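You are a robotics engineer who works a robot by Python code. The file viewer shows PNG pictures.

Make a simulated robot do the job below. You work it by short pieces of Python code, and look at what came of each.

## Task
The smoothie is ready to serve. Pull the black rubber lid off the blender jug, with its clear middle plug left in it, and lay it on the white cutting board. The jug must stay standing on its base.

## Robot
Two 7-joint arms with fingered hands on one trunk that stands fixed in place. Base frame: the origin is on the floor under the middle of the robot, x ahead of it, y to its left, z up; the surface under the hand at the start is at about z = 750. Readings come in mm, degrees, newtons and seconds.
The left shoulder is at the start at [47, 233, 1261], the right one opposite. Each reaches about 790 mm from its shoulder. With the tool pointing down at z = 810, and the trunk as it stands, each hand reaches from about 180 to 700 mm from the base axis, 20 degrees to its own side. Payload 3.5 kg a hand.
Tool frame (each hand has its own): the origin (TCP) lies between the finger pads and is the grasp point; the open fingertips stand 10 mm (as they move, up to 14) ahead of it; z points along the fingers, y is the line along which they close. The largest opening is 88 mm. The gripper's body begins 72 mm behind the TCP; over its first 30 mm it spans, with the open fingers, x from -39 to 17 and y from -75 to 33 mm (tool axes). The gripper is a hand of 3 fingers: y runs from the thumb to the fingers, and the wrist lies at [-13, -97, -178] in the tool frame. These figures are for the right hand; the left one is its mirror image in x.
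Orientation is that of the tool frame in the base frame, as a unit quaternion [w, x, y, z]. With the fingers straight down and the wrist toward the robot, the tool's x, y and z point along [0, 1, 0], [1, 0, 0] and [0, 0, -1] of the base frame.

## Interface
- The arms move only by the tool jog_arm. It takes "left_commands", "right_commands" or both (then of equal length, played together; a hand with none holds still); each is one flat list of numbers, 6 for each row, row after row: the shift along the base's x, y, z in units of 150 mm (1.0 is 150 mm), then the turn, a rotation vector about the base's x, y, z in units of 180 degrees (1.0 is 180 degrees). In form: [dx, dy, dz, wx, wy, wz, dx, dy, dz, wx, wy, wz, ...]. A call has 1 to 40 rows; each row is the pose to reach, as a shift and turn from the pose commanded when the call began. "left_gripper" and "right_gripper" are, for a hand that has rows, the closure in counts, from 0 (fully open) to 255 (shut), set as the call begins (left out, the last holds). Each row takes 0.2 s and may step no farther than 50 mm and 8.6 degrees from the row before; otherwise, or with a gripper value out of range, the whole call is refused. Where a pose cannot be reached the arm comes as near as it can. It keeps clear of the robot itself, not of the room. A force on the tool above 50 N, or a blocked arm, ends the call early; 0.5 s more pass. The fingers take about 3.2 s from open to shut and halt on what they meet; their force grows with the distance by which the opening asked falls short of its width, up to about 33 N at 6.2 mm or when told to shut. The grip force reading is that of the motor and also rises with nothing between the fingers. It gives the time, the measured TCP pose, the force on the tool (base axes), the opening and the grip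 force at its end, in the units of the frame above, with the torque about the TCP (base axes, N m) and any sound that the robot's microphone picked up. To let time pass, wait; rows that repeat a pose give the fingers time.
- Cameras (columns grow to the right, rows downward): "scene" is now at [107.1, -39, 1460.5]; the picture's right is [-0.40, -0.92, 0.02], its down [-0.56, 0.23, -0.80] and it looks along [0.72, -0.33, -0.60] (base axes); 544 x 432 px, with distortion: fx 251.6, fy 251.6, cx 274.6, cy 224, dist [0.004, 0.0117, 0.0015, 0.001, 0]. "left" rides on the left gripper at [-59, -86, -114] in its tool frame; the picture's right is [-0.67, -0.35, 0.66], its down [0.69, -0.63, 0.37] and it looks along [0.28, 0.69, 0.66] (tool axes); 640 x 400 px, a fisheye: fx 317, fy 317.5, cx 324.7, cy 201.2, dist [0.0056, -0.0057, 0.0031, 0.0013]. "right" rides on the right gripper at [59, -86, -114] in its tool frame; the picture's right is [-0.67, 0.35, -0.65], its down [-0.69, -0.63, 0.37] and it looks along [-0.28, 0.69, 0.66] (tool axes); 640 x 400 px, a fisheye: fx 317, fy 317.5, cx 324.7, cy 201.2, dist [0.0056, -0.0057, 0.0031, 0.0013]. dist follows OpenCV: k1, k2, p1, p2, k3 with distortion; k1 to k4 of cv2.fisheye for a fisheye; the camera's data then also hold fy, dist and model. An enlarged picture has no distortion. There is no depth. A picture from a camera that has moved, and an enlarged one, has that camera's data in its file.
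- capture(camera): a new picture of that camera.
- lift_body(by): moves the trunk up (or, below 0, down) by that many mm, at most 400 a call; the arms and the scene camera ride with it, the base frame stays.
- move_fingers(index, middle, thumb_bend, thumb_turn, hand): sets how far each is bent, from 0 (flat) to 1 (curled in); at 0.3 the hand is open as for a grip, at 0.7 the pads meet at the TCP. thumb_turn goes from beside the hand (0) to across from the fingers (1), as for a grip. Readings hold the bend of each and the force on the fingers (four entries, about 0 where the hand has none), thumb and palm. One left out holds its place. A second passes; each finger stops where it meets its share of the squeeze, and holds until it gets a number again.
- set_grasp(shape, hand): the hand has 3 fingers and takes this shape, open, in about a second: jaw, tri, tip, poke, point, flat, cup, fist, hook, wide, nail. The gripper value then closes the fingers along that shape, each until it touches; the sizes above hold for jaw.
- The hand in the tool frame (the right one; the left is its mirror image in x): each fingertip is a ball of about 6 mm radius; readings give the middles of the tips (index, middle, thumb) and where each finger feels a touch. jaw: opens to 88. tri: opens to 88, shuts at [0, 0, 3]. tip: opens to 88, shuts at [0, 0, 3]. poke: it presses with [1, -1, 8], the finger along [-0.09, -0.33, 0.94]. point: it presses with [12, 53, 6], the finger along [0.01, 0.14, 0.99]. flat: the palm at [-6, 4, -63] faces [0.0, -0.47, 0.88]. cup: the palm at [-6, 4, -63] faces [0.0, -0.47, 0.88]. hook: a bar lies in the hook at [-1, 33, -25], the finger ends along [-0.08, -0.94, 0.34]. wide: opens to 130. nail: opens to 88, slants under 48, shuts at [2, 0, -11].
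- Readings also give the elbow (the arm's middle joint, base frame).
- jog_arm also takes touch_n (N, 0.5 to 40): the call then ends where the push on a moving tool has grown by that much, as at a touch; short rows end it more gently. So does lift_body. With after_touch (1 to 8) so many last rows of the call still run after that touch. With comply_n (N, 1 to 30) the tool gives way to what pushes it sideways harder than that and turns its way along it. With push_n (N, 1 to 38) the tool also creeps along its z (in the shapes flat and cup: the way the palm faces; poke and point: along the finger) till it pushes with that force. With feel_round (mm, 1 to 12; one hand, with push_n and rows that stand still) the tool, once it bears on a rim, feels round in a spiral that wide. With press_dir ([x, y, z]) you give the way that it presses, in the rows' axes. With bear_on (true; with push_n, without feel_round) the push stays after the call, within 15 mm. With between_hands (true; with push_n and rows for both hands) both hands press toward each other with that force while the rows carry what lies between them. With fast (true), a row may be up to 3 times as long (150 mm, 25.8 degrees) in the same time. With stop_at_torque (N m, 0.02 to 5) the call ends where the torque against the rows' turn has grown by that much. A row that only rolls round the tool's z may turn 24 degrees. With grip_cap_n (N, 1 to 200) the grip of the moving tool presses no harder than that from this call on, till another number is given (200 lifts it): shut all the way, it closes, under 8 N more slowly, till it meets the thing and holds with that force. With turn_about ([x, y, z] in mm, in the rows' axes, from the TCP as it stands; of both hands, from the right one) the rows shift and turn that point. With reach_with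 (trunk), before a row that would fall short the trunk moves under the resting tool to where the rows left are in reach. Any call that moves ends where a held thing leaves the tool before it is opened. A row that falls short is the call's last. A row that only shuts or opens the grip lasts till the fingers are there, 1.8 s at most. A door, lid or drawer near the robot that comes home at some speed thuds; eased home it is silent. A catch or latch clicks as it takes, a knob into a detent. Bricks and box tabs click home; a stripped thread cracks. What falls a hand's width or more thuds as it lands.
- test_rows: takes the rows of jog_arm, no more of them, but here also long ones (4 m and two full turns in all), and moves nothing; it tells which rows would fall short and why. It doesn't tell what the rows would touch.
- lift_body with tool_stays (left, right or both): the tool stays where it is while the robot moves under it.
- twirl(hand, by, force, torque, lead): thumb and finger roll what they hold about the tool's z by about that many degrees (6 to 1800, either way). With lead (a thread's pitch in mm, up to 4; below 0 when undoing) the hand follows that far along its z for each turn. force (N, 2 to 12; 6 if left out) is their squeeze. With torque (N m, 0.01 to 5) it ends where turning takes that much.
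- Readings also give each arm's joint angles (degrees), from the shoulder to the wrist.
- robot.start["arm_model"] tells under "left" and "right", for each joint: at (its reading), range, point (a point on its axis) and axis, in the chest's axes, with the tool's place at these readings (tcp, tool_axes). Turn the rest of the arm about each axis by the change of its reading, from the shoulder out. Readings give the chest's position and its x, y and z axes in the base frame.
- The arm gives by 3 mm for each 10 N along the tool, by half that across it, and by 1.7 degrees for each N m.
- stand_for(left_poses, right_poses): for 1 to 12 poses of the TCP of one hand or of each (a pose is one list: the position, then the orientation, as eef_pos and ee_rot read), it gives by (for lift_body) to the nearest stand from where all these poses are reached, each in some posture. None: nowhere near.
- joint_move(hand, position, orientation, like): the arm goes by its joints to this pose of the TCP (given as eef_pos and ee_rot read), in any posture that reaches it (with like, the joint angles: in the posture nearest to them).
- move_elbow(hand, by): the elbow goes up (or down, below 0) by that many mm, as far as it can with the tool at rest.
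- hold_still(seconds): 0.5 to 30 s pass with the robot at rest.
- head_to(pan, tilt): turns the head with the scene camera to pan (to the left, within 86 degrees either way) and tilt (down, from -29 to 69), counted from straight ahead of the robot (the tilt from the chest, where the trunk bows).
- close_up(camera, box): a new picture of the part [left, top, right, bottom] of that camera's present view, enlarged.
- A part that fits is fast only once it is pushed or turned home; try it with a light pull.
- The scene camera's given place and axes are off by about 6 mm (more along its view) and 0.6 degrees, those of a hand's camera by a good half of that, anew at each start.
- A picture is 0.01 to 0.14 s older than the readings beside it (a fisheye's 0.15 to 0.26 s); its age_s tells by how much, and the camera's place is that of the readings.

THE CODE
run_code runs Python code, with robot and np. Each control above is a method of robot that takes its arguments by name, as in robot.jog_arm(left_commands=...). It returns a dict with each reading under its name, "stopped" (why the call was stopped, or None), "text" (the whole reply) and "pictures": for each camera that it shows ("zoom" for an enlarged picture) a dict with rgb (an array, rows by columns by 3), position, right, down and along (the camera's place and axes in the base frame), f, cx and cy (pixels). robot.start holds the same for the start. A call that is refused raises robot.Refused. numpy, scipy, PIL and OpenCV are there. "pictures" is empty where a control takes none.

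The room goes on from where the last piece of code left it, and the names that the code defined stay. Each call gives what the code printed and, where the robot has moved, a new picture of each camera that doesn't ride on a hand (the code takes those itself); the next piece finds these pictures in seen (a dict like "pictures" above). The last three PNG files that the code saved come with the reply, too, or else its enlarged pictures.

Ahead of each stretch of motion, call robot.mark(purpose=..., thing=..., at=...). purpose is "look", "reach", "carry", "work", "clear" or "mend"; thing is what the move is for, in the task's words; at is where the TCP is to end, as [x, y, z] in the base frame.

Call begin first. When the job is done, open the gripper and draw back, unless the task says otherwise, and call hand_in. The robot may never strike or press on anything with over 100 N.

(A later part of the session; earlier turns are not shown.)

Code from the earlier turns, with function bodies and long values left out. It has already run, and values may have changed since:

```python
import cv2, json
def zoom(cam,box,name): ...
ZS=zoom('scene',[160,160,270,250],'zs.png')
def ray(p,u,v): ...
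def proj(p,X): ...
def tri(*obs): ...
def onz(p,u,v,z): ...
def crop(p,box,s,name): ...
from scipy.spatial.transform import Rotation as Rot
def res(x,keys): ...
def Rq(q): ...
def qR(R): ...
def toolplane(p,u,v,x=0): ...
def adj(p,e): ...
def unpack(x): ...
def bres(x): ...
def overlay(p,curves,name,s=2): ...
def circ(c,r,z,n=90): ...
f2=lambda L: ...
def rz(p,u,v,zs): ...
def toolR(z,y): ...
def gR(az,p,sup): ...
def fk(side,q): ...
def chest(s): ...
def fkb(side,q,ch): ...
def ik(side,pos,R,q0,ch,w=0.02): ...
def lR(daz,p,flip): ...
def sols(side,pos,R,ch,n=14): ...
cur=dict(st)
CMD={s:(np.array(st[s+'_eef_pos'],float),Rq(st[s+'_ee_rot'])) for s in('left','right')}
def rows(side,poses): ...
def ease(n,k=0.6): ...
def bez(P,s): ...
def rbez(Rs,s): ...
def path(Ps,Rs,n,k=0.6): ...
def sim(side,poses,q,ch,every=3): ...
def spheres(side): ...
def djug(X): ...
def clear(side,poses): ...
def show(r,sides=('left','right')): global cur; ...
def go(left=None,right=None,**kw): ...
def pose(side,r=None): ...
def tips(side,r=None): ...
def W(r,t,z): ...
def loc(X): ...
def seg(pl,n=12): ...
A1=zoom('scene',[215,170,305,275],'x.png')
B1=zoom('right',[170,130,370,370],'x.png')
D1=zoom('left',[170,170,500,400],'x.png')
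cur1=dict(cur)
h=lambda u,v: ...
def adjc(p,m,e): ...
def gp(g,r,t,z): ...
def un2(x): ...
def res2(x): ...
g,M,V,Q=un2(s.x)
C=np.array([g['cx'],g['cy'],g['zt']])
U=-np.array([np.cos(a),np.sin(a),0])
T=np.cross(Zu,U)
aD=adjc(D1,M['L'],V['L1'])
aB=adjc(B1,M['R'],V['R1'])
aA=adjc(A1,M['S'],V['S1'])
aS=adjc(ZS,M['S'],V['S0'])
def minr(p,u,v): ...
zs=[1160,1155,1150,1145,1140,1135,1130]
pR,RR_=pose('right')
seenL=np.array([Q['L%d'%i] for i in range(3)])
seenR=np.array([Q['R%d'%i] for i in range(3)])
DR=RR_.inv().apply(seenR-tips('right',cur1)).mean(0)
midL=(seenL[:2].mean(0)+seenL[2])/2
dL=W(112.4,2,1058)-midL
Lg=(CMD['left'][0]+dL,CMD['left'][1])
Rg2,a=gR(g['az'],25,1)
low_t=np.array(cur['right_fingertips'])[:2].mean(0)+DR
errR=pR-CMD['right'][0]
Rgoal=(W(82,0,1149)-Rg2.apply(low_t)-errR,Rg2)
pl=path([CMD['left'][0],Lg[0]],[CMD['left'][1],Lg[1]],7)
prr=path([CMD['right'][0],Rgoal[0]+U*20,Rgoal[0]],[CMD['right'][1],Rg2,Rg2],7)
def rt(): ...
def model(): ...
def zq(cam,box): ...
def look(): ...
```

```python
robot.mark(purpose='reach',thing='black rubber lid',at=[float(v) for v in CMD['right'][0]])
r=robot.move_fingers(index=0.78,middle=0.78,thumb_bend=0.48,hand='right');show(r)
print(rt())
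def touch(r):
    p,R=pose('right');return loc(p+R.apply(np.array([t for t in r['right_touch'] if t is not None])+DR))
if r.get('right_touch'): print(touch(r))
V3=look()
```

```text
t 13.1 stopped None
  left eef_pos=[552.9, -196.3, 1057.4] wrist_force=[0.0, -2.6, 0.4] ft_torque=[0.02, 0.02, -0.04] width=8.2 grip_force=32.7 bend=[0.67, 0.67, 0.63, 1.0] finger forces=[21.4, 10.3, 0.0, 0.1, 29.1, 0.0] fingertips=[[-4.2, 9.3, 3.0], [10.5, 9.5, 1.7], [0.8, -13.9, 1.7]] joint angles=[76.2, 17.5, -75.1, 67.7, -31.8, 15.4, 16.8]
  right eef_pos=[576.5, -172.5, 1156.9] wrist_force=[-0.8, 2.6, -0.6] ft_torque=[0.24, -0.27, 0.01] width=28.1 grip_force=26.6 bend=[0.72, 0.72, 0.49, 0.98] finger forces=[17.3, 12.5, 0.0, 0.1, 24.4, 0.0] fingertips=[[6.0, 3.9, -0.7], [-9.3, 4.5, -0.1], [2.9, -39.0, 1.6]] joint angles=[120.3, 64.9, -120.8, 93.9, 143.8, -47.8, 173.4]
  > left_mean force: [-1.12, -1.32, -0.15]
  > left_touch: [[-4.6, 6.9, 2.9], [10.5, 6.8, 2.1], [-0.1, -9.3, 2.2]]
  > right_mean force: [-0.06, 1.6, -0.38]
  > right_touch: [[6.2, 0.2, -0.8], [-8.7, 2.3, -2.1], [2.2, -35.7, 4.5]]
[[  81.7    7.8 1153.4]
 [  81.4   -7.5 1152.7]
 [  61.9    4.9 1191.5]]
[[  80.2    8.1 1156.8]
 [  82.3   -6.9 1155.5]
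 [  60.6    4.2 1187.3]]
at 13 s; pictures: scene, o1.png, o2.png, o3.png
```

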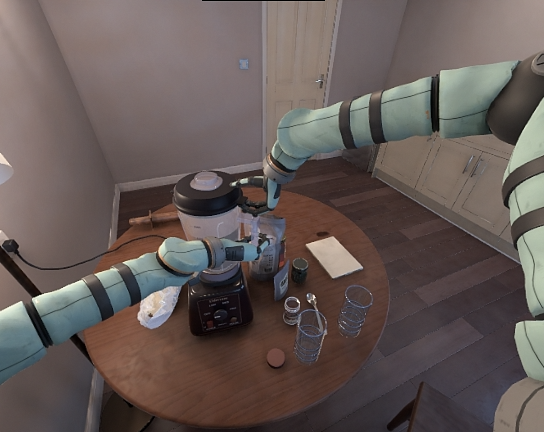

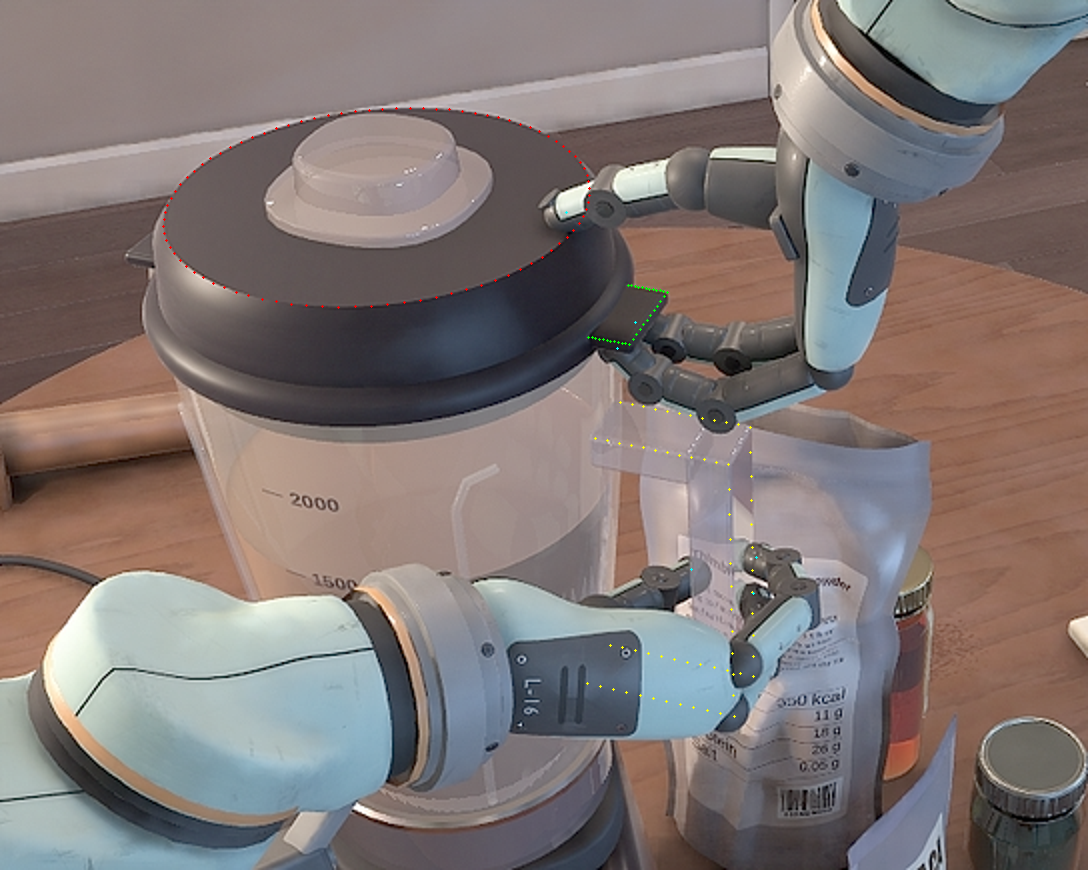

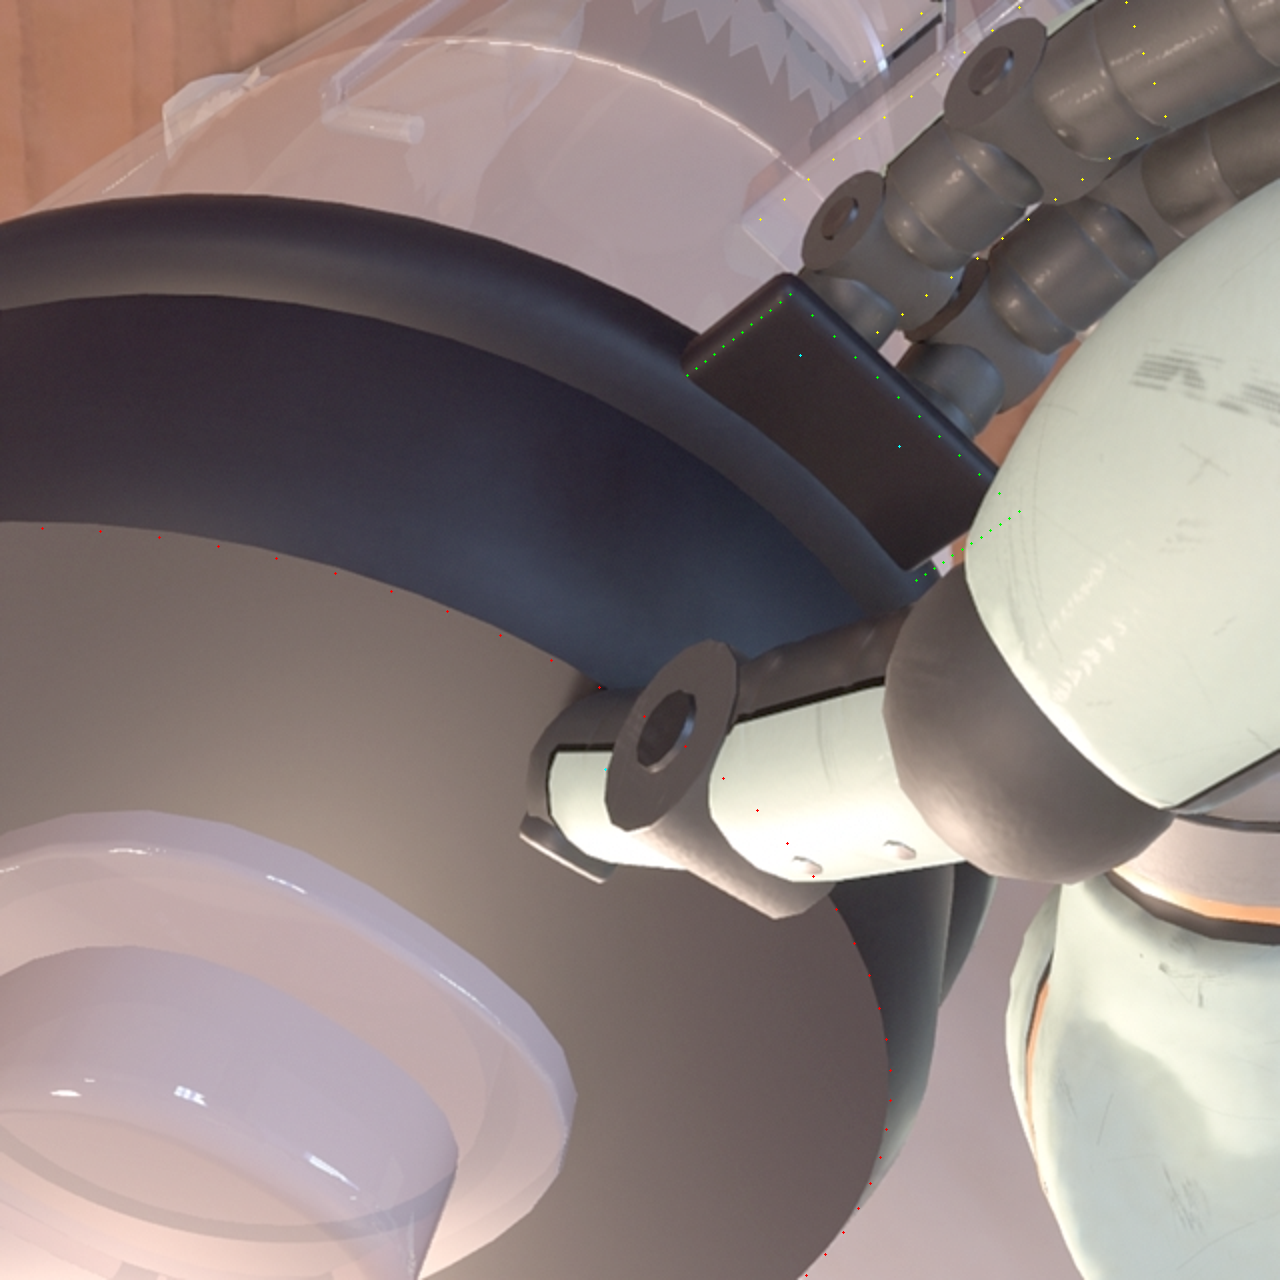

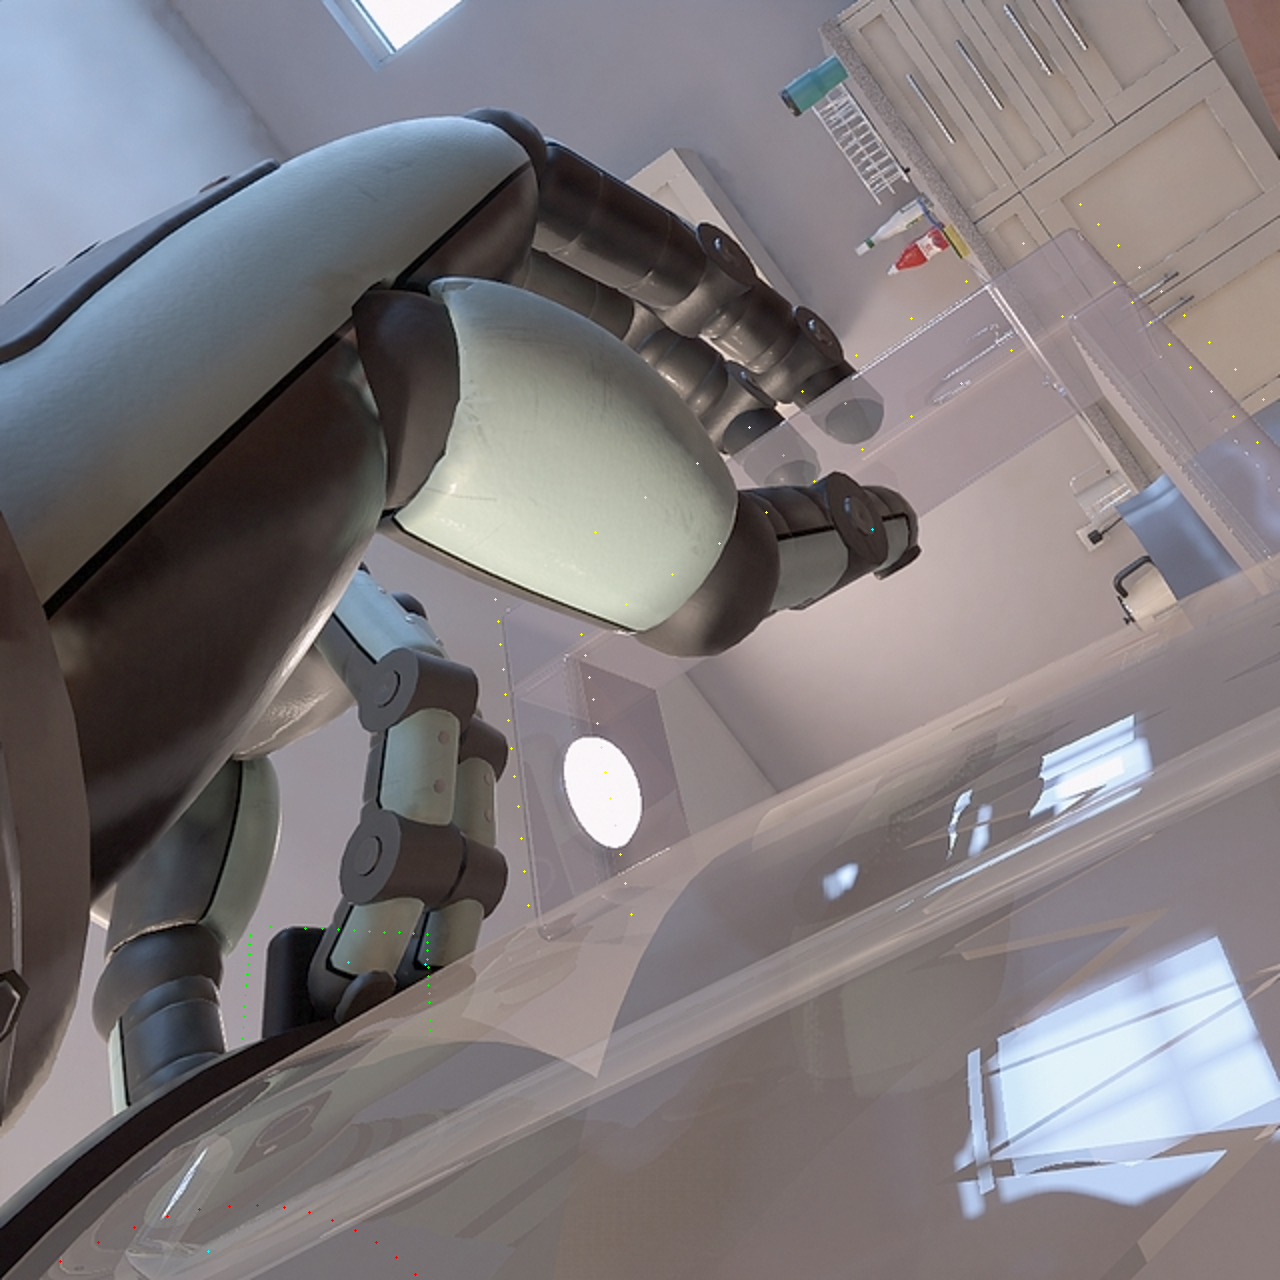

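```python
G0=CMD['right'];GL0=CMD['left'];grip0=dict(cur)
robot.mark(purpose='work',thing='black rubber lid',at=[float(v) for v in G0[0]+[0,0,45]])
n=6
r=go(left=[(GL0[0]+[0,0,-1.5*min(1,(i+1)/3)],GL0[1]) for i in range(n)],right=[(G0[0]+[0,0,8*(i+1)/n],G0[1]) for i in range(n)])
print(rt());print(touch(r));V4=look()
```

```text
left err [-0.2 -0.3  3.4] [-0.3  0.1 -0.1]
right err [-2.8  0.9  1.9] [ 0.3 -0.1 -0.3]
t 14.5 stopped None
  left eef_pos=[553.2, -196.7, 1057.8] wrist_force=[0.4, -3.5, 3.1] ft_torque=[-0.1, 0.08, -0.04] width=8.2 grip_force=32.3 bend=[0.67, 0.67, 0.63, 1.0] finger forces=[22.1, 9.9, 0.1, 0.0, 29.9, 0.0] fingertips=[[-4.2, 9.3, 3.0], [6.9, 10.5, 2.7], [-0.1, -11.8, 1.7]] joint angles=[76.0, 17.4, -74.7, 67.4, -31.8, 15.6, 16.5]
  right eef_pos=[573.5, -174.4, 1164.5] wrist_force=[-0.4, 0.3, 0.3] ft_torque=[0.02, -0.12, 0.04] width=27.3 grip_force=26.3 bend=[0.72, 0.73, 0.48, 0.97] finger forces=[17.8, 10.0, 0.0, 0.1, 24.1, 0.0] fingertips=[[5.9, 1.5, 0.3], [-7.7, 2.6, -2.9], [3.5, -40.8, 1.6]] joint angles=[121.2, 65.1, -120.6, 93.5, 144.7, -49.7, 173.9]
  > left_touch: [[-4.2, 7.9, 2.6], [7.6, 7.5, 2.9], [-0.1, -9.4, 2.4]]
  > right_touch: [[5.8, 0.5, -0.1], [-7.0, 0.1, -0.7], [3.7, -36.8, 4.5]]
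  > left joints allow a turn about the tool's z of: [70.0, -70.0]
  > right joints allow a turn about the tool's z of: [10.0, -30.0]
  > heard: pop
[[  83.2    6.7 1162.8]
 [  86.5   -7.  1163.1]
 [  64.3    4.4 1200.7]]
[[  83.1    6.6 1163.9]
 [  83.4   -6.2 1164.5]
 [  63.3    4.6 1195.8]]
at 15 s; pictures: scene, o1.png, o2.png, o3.png
```

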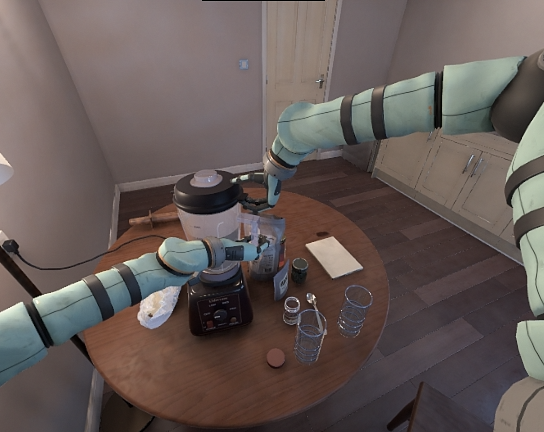

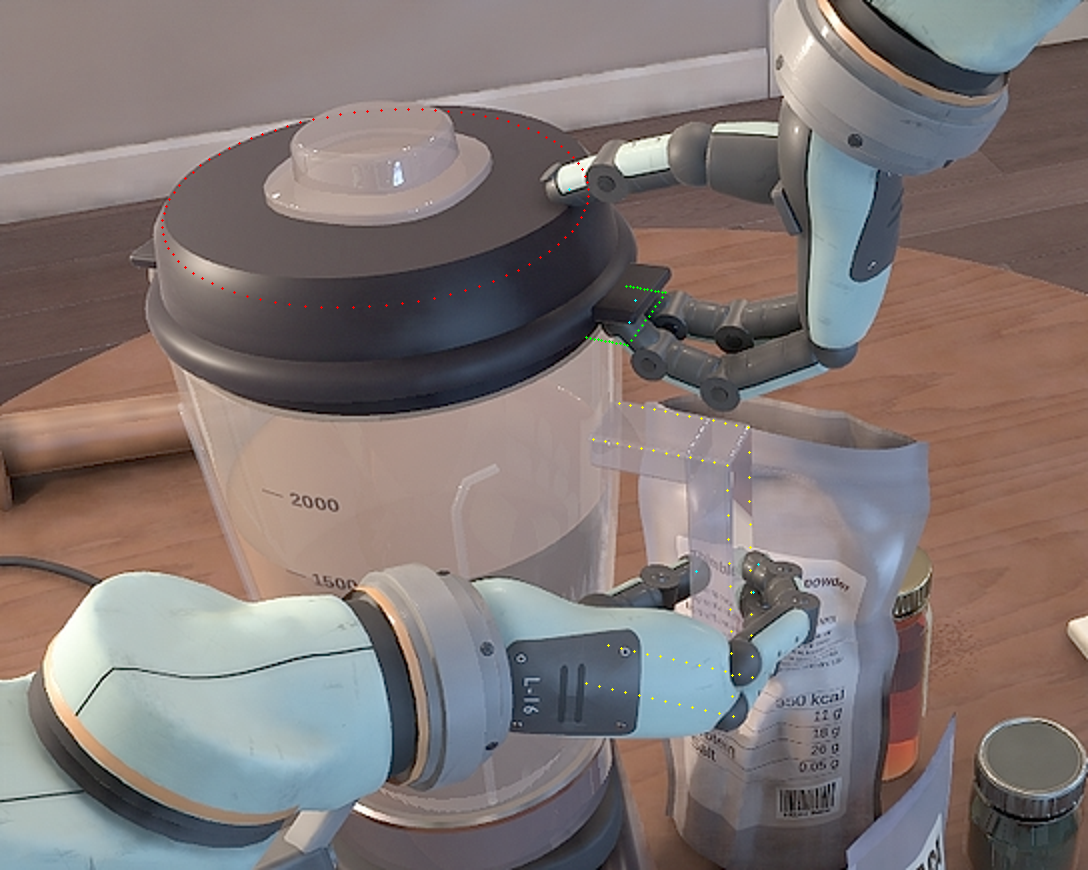

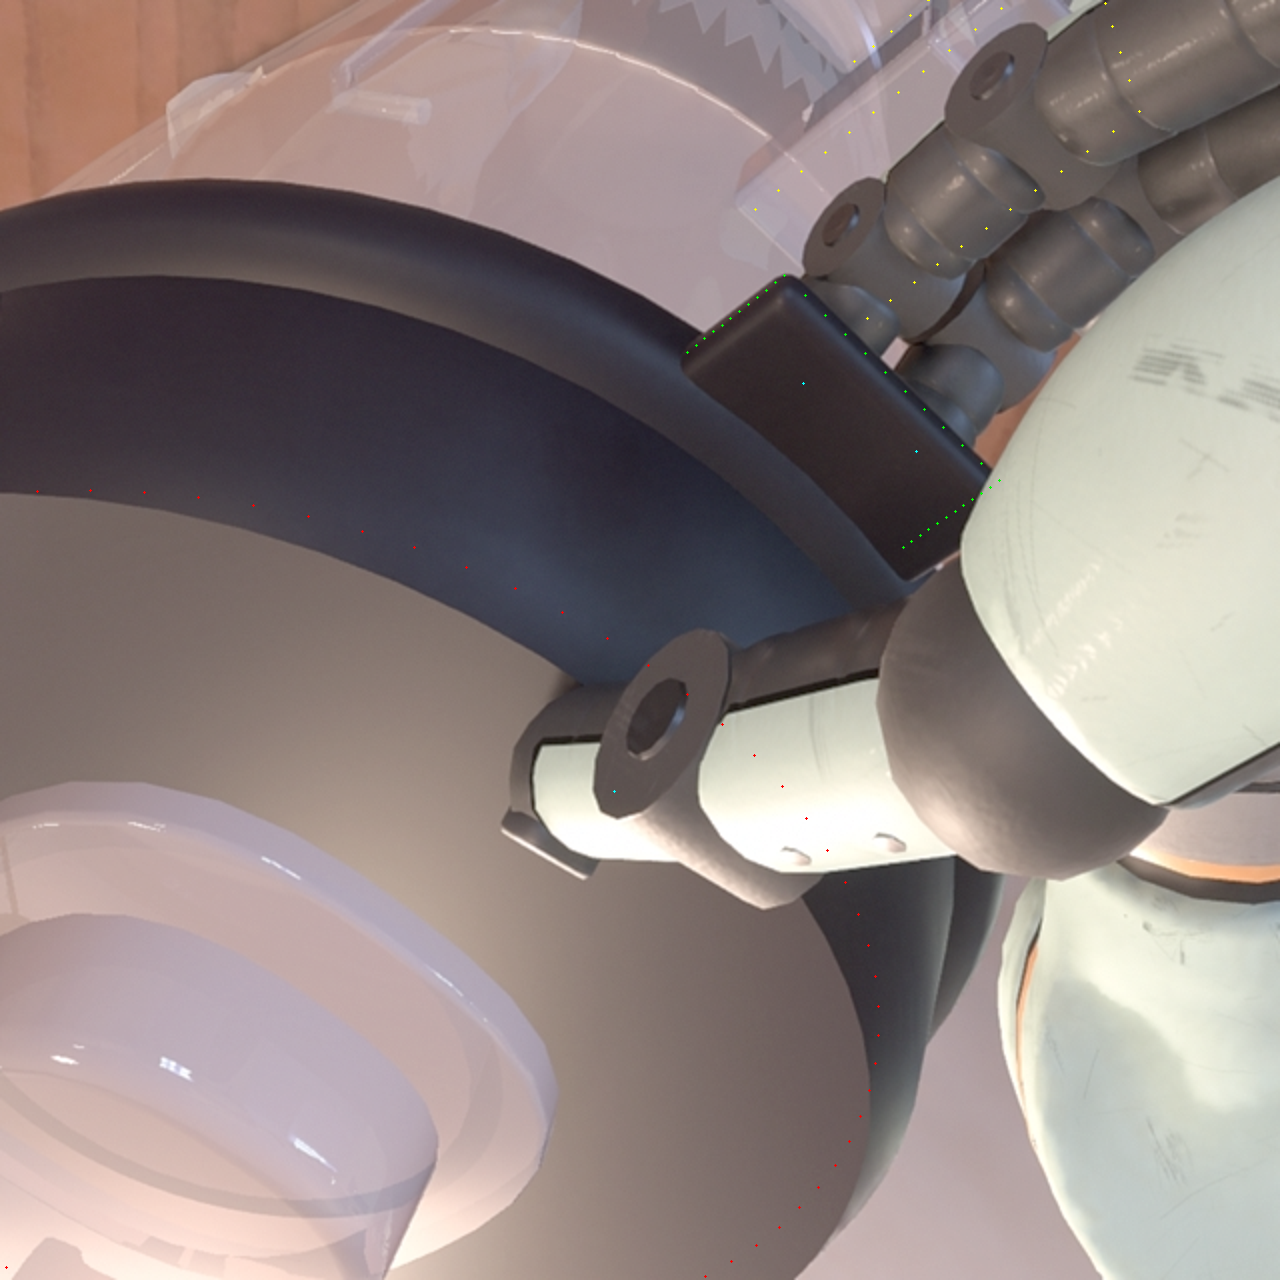

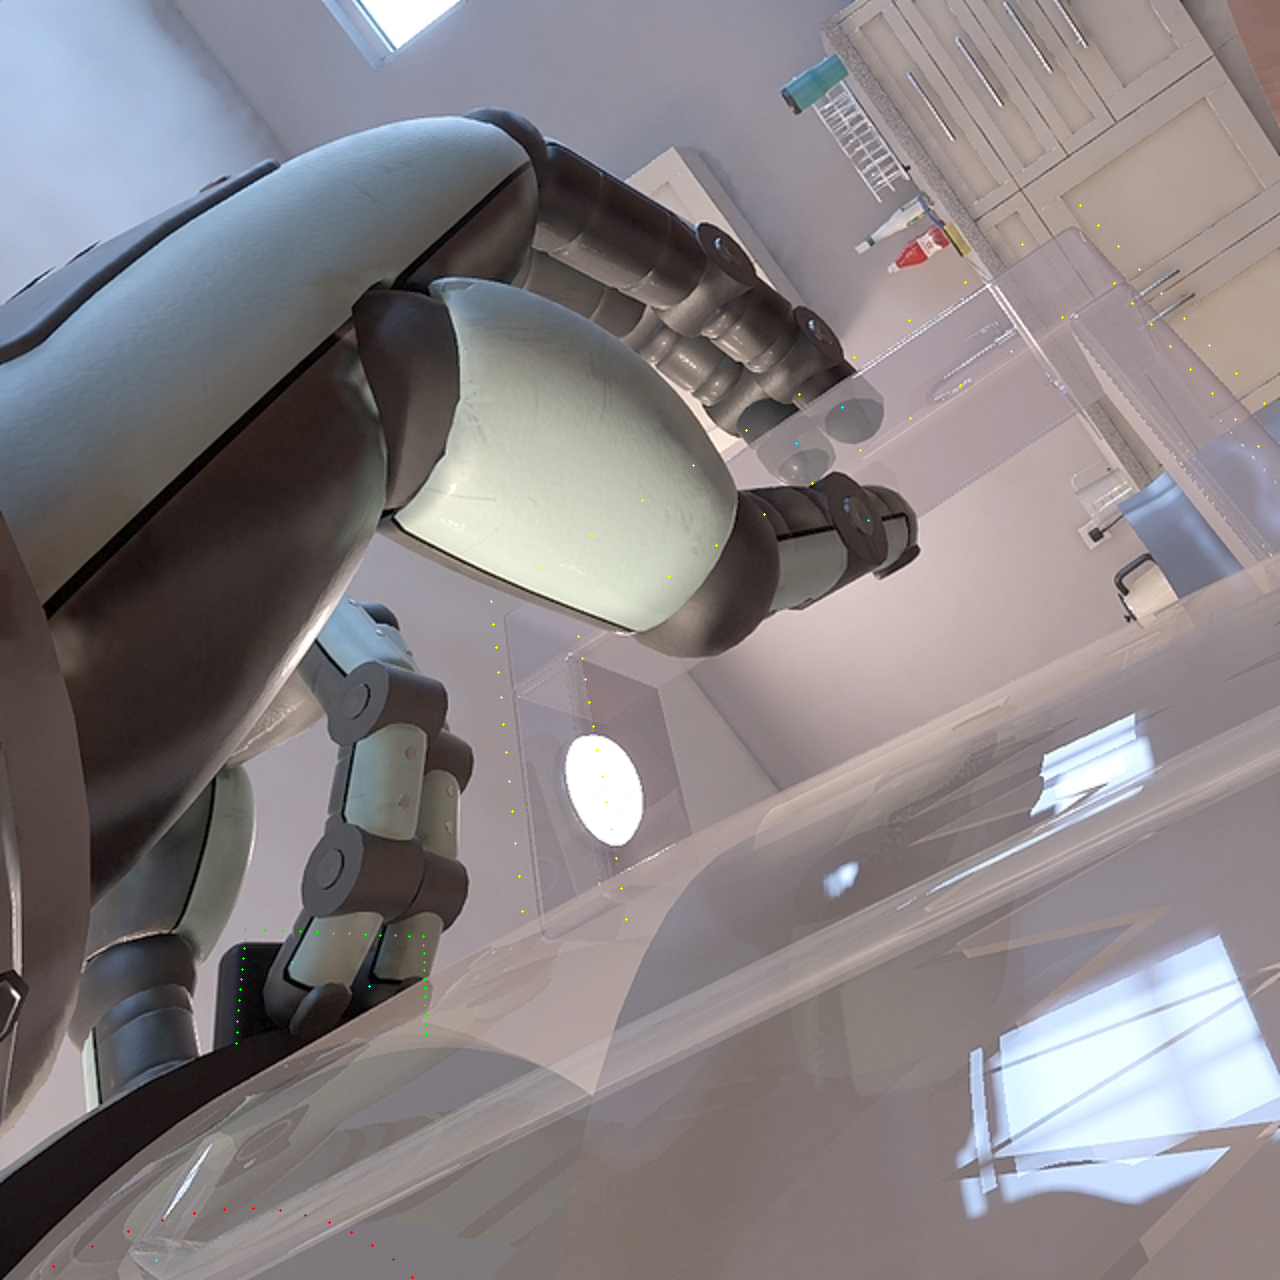

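```python
def pitch(R,deg,axis=None): return Rot.from_rotvec((T if axis is None else axis)*np.radians(deg))*R
print('check: tool z after pitching up',pitch(G0[1],4).as_matrix()[:,2].round(3),G0[1].as_matrix()[:,2].round(3))
n=6
ps=[(G0[0]+[0,0,8+12*(i+1)/n]-U*1*(i+1)/n,pitch(G0[1],4*(i+1)/n)) for i in range(n)]
assert pitch(G0[1],4).as_matrix()[2,2]>G0[1].as_matrix()[2,2]
r=go(right=ps)
print(rt());print(touch(r));V5=look()
```

```text
check: tool z after pitching up [ 0.597  0.718 -0.358] [ 0.58   0.697 -0.423]
right err [-1.1  1.9  1.9] [0.1 0.5 0.3]
t 16.0 stopped None
  left eef_pos=[553.3, -196.8, 1057.8] wrist_force=[-0.2, -2.0, 4.2] ft_torque=[-0.11, 0.04, -0.05] width=8.2 grip_force=33.2 bend=[0.67, 0.67, 0.63, 1.0] finger forces=[22.0, 9.8, 0.1, 0.0, 30.3, 0.0] fingertips=[[-4.2, 9.3, 3.0], [6.9, 10.5, 2.7], [-0.1, -11.8, 1.7]] joint angles=[75.9, 17.3, -74.6, 67.4, -31.8, 15.7, 16.4]
  right eef_pos=[575.9, -172.6, 1176.5] wrist_force=[0.4, 0.5, -1.8] ft_torque=[-0.09, 0.09, 0.02] width=26.4 grip_force=26.1 bend=[0.73, 0.73, 0.48, 0.96] finger forces=[19.7, 10.2, 0.0, 0.0, 22.1, 0.0] fingertips=[[6.1, 1.5, -0.9], [-8.5, 2.0, -1.4], [5.5, -39.9, 2.2]] joint angles=[120.5, 67.1, -118.8, 94.4, 144.7, -47.6, 171.9]
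  > left_touch: [[-5.2, 7.2, 2.7], [6.7, 6.7, 3.2], [0.3, -9.4, 1.9]]
  > right_touch: [[5.9, -0.5, -0.3], [-6.0, -1.0, 1.6], [5.0, -37.1, 3.2]]
  > right joints allow a turn about the tool's z of: [10.0, -30.0]
[[  81.2    7.5 1175.2]
 [  82.    -7.1 1175. ]
 [  63.4    7.2 1212.7]]
[[  80.     7.4 1176.9]
 [  78.1   -4.6 1176.7]
 [  63.5    6.6 1209.7]]
at 16 s; pictures: scene, o1.png, o2.png, o3.png
```

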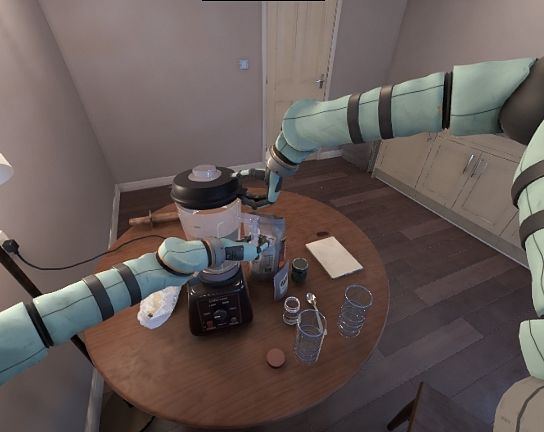

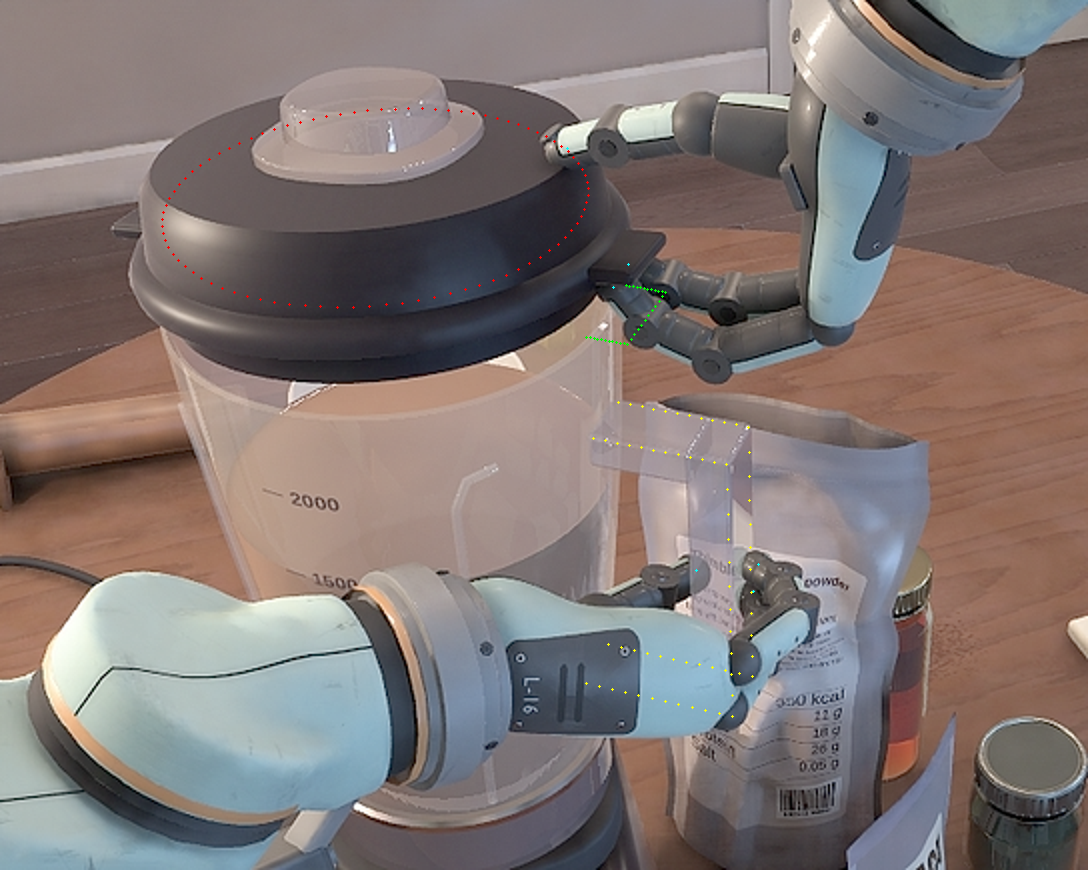

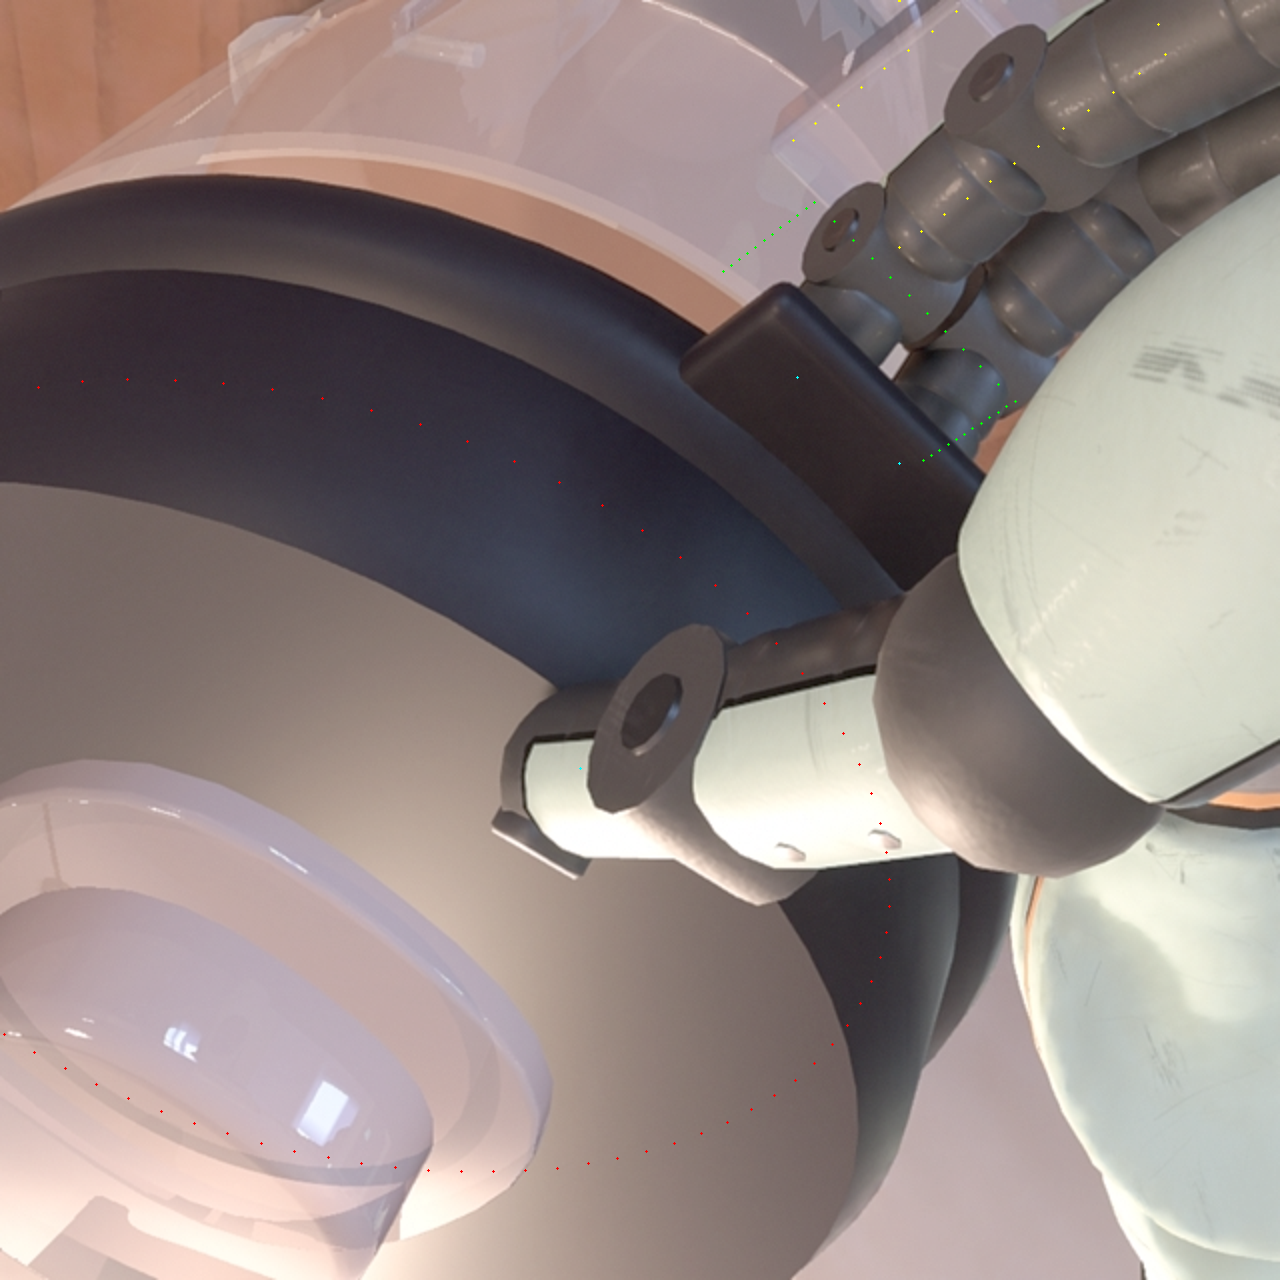

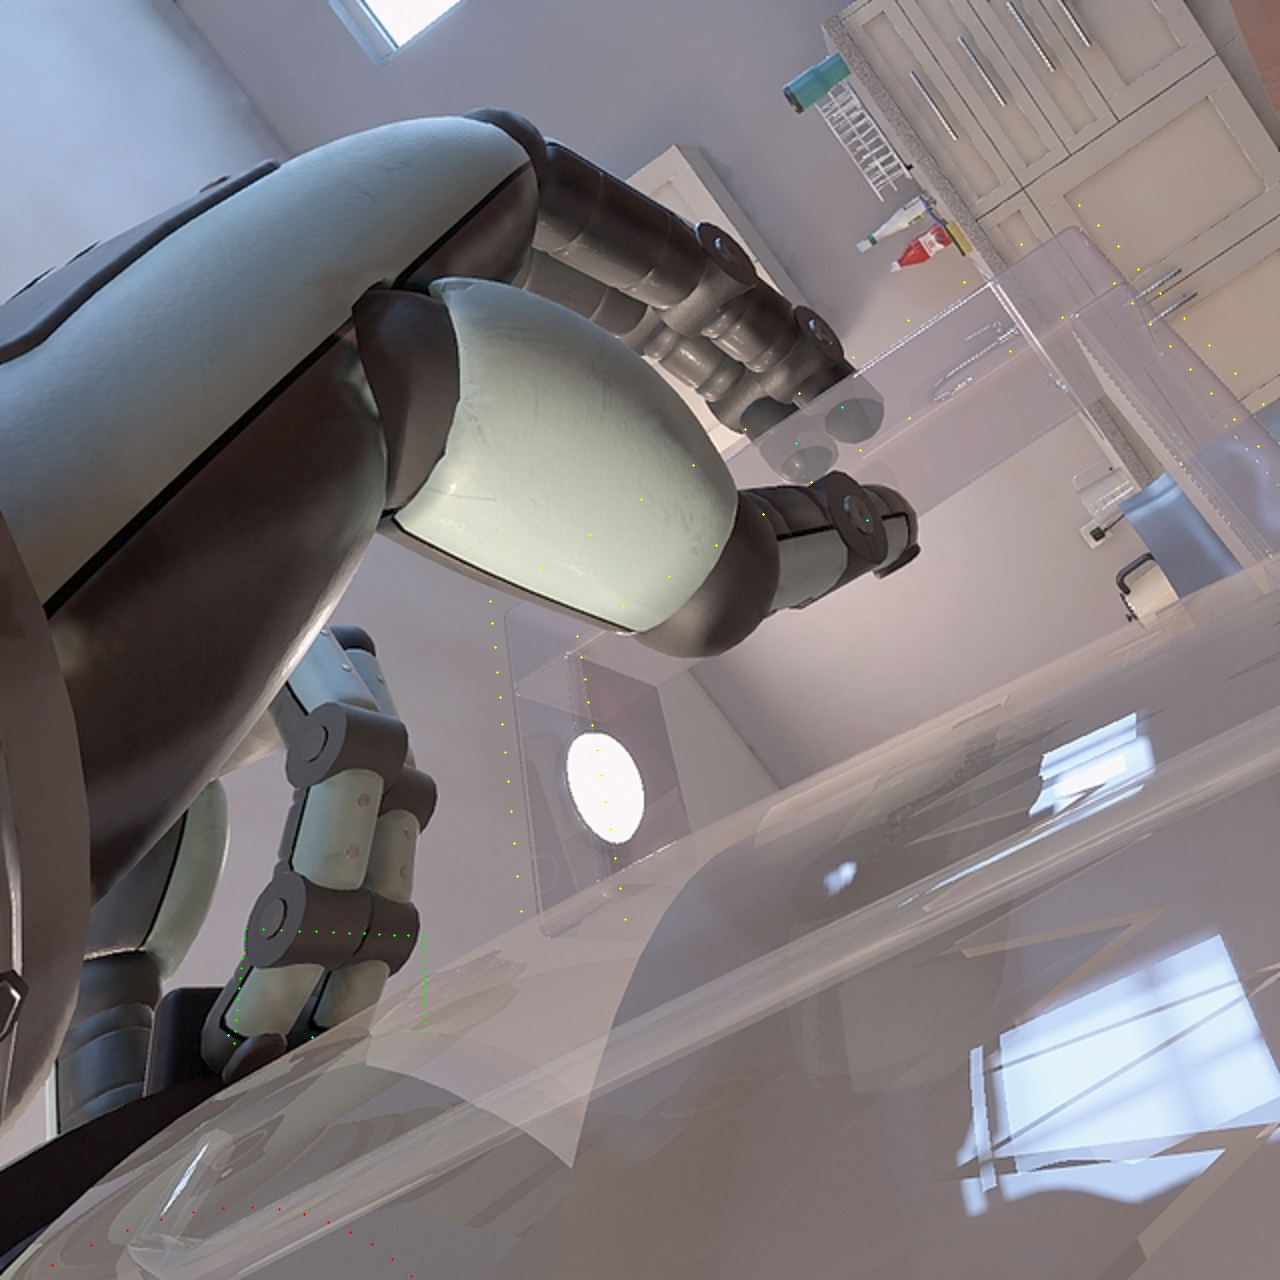

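```python
robot.mark(purpose='clear',thing='blender jug handle',at=[float(v) for v in GL0[0]])
r=go(left=[GL0]*8,left_gripper=140)
print(rt());print(touch(r));V6=look()
a=cv2.cvtColor(V5[1]['rgb'],cv2.COLOR_RGB2GRAY);b=cv2.cvtColor(V6[1]['rgb'],cv2.COLOR_RGB2GRAY)
def shift(a,b,u,v,w=30,s=20):
    t=a[v-w:v+w,u-w:u+w];m=cv2.matchTemplate(b[v-w-s:v+w+s,u-w-s:u+w+s],t,cv2.TM_CCOEFF_NORMED);_,mx,_,l=cv2.minMaxLoc(m);return (l[0]-s,l[1]-s,round(mx,2))
print('tab',shift(a,b,370,165),'thumb',shift(a,b,275,405),'plug',shift(a,b,260,560),shift(a,b,60,400))
```

```text
left err [-0.8 -0.   0.9] [-0.1 -0.1 -0.1]
t 17.6 stopped None
  left eef_pos=[552.6, -196.4, 1056.8] wrist_force=[0.7, 1.3, 0.1] ft_torque=[0.0, 0.01, 0.03] width=39.5 grip_force=0.1 bend=[0.52, 0.52, 0.52, 1.0] finger forces=[0.0, 0.0, 0.0, 0.1, 0.0, 0.0] fingertips=[[-5.2, 26.5, 3.2], [9.0, 24.4, 3.3], [-0.7, -26.9, 1.7]] joint angles=[76.2, 17.8, -75.1, 68.1, -31.7, 15.1, 17.0]
  right eef_pos=[576.3, -172.5, 1176.6] wrist_force=[-0.9, -0.1, -1.1] ft_torque=[-0.11, 0.08, -0.03] width=26.4 grip_force=26.4 bend=[0.73, 0.73, 0.48, 0.96] finger forces=[19.7, 10.1, 0.0, 0.1, 22.0, 0.0] fingertips=[[6.1, 1.5, -0.9], [-8.5, 2.0, -1.4], [5.5, -39.9, 2.2]] joint angles=[120.5, 67.3, -118.8, 94.4, 144.7, -47.6, 171.9]
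  > left_mean force: [0.05, -0.36, 0.35]
  > right_mean force: [-0.06, 0.19, -1.6]
  > right_touch: [[6.7, -1.4, 0.5], [-6.0, -0.7, 1.1], [5.1, -37.0, 3.2]]
  > left joints allow a turn about the tool's z of: [70.0, -70.0]
[[  80.9    7.8 1175.3]
 [  81.6   -6.8 1175.1]
 [  63.1    7.4 1212.8]]
[[  78.6    8.4 1177.5]
 [  78.3   -4.3 1176.7]
 [  63.2    7.  1209.7]]
tab (0, 0, 0.98) thumb (0, 0, 1.0) plug (0, 0, 1.0) (0, 0, 0.99)
at 18 s; pictures: scene, o1.png, o2.png, o3.png
```

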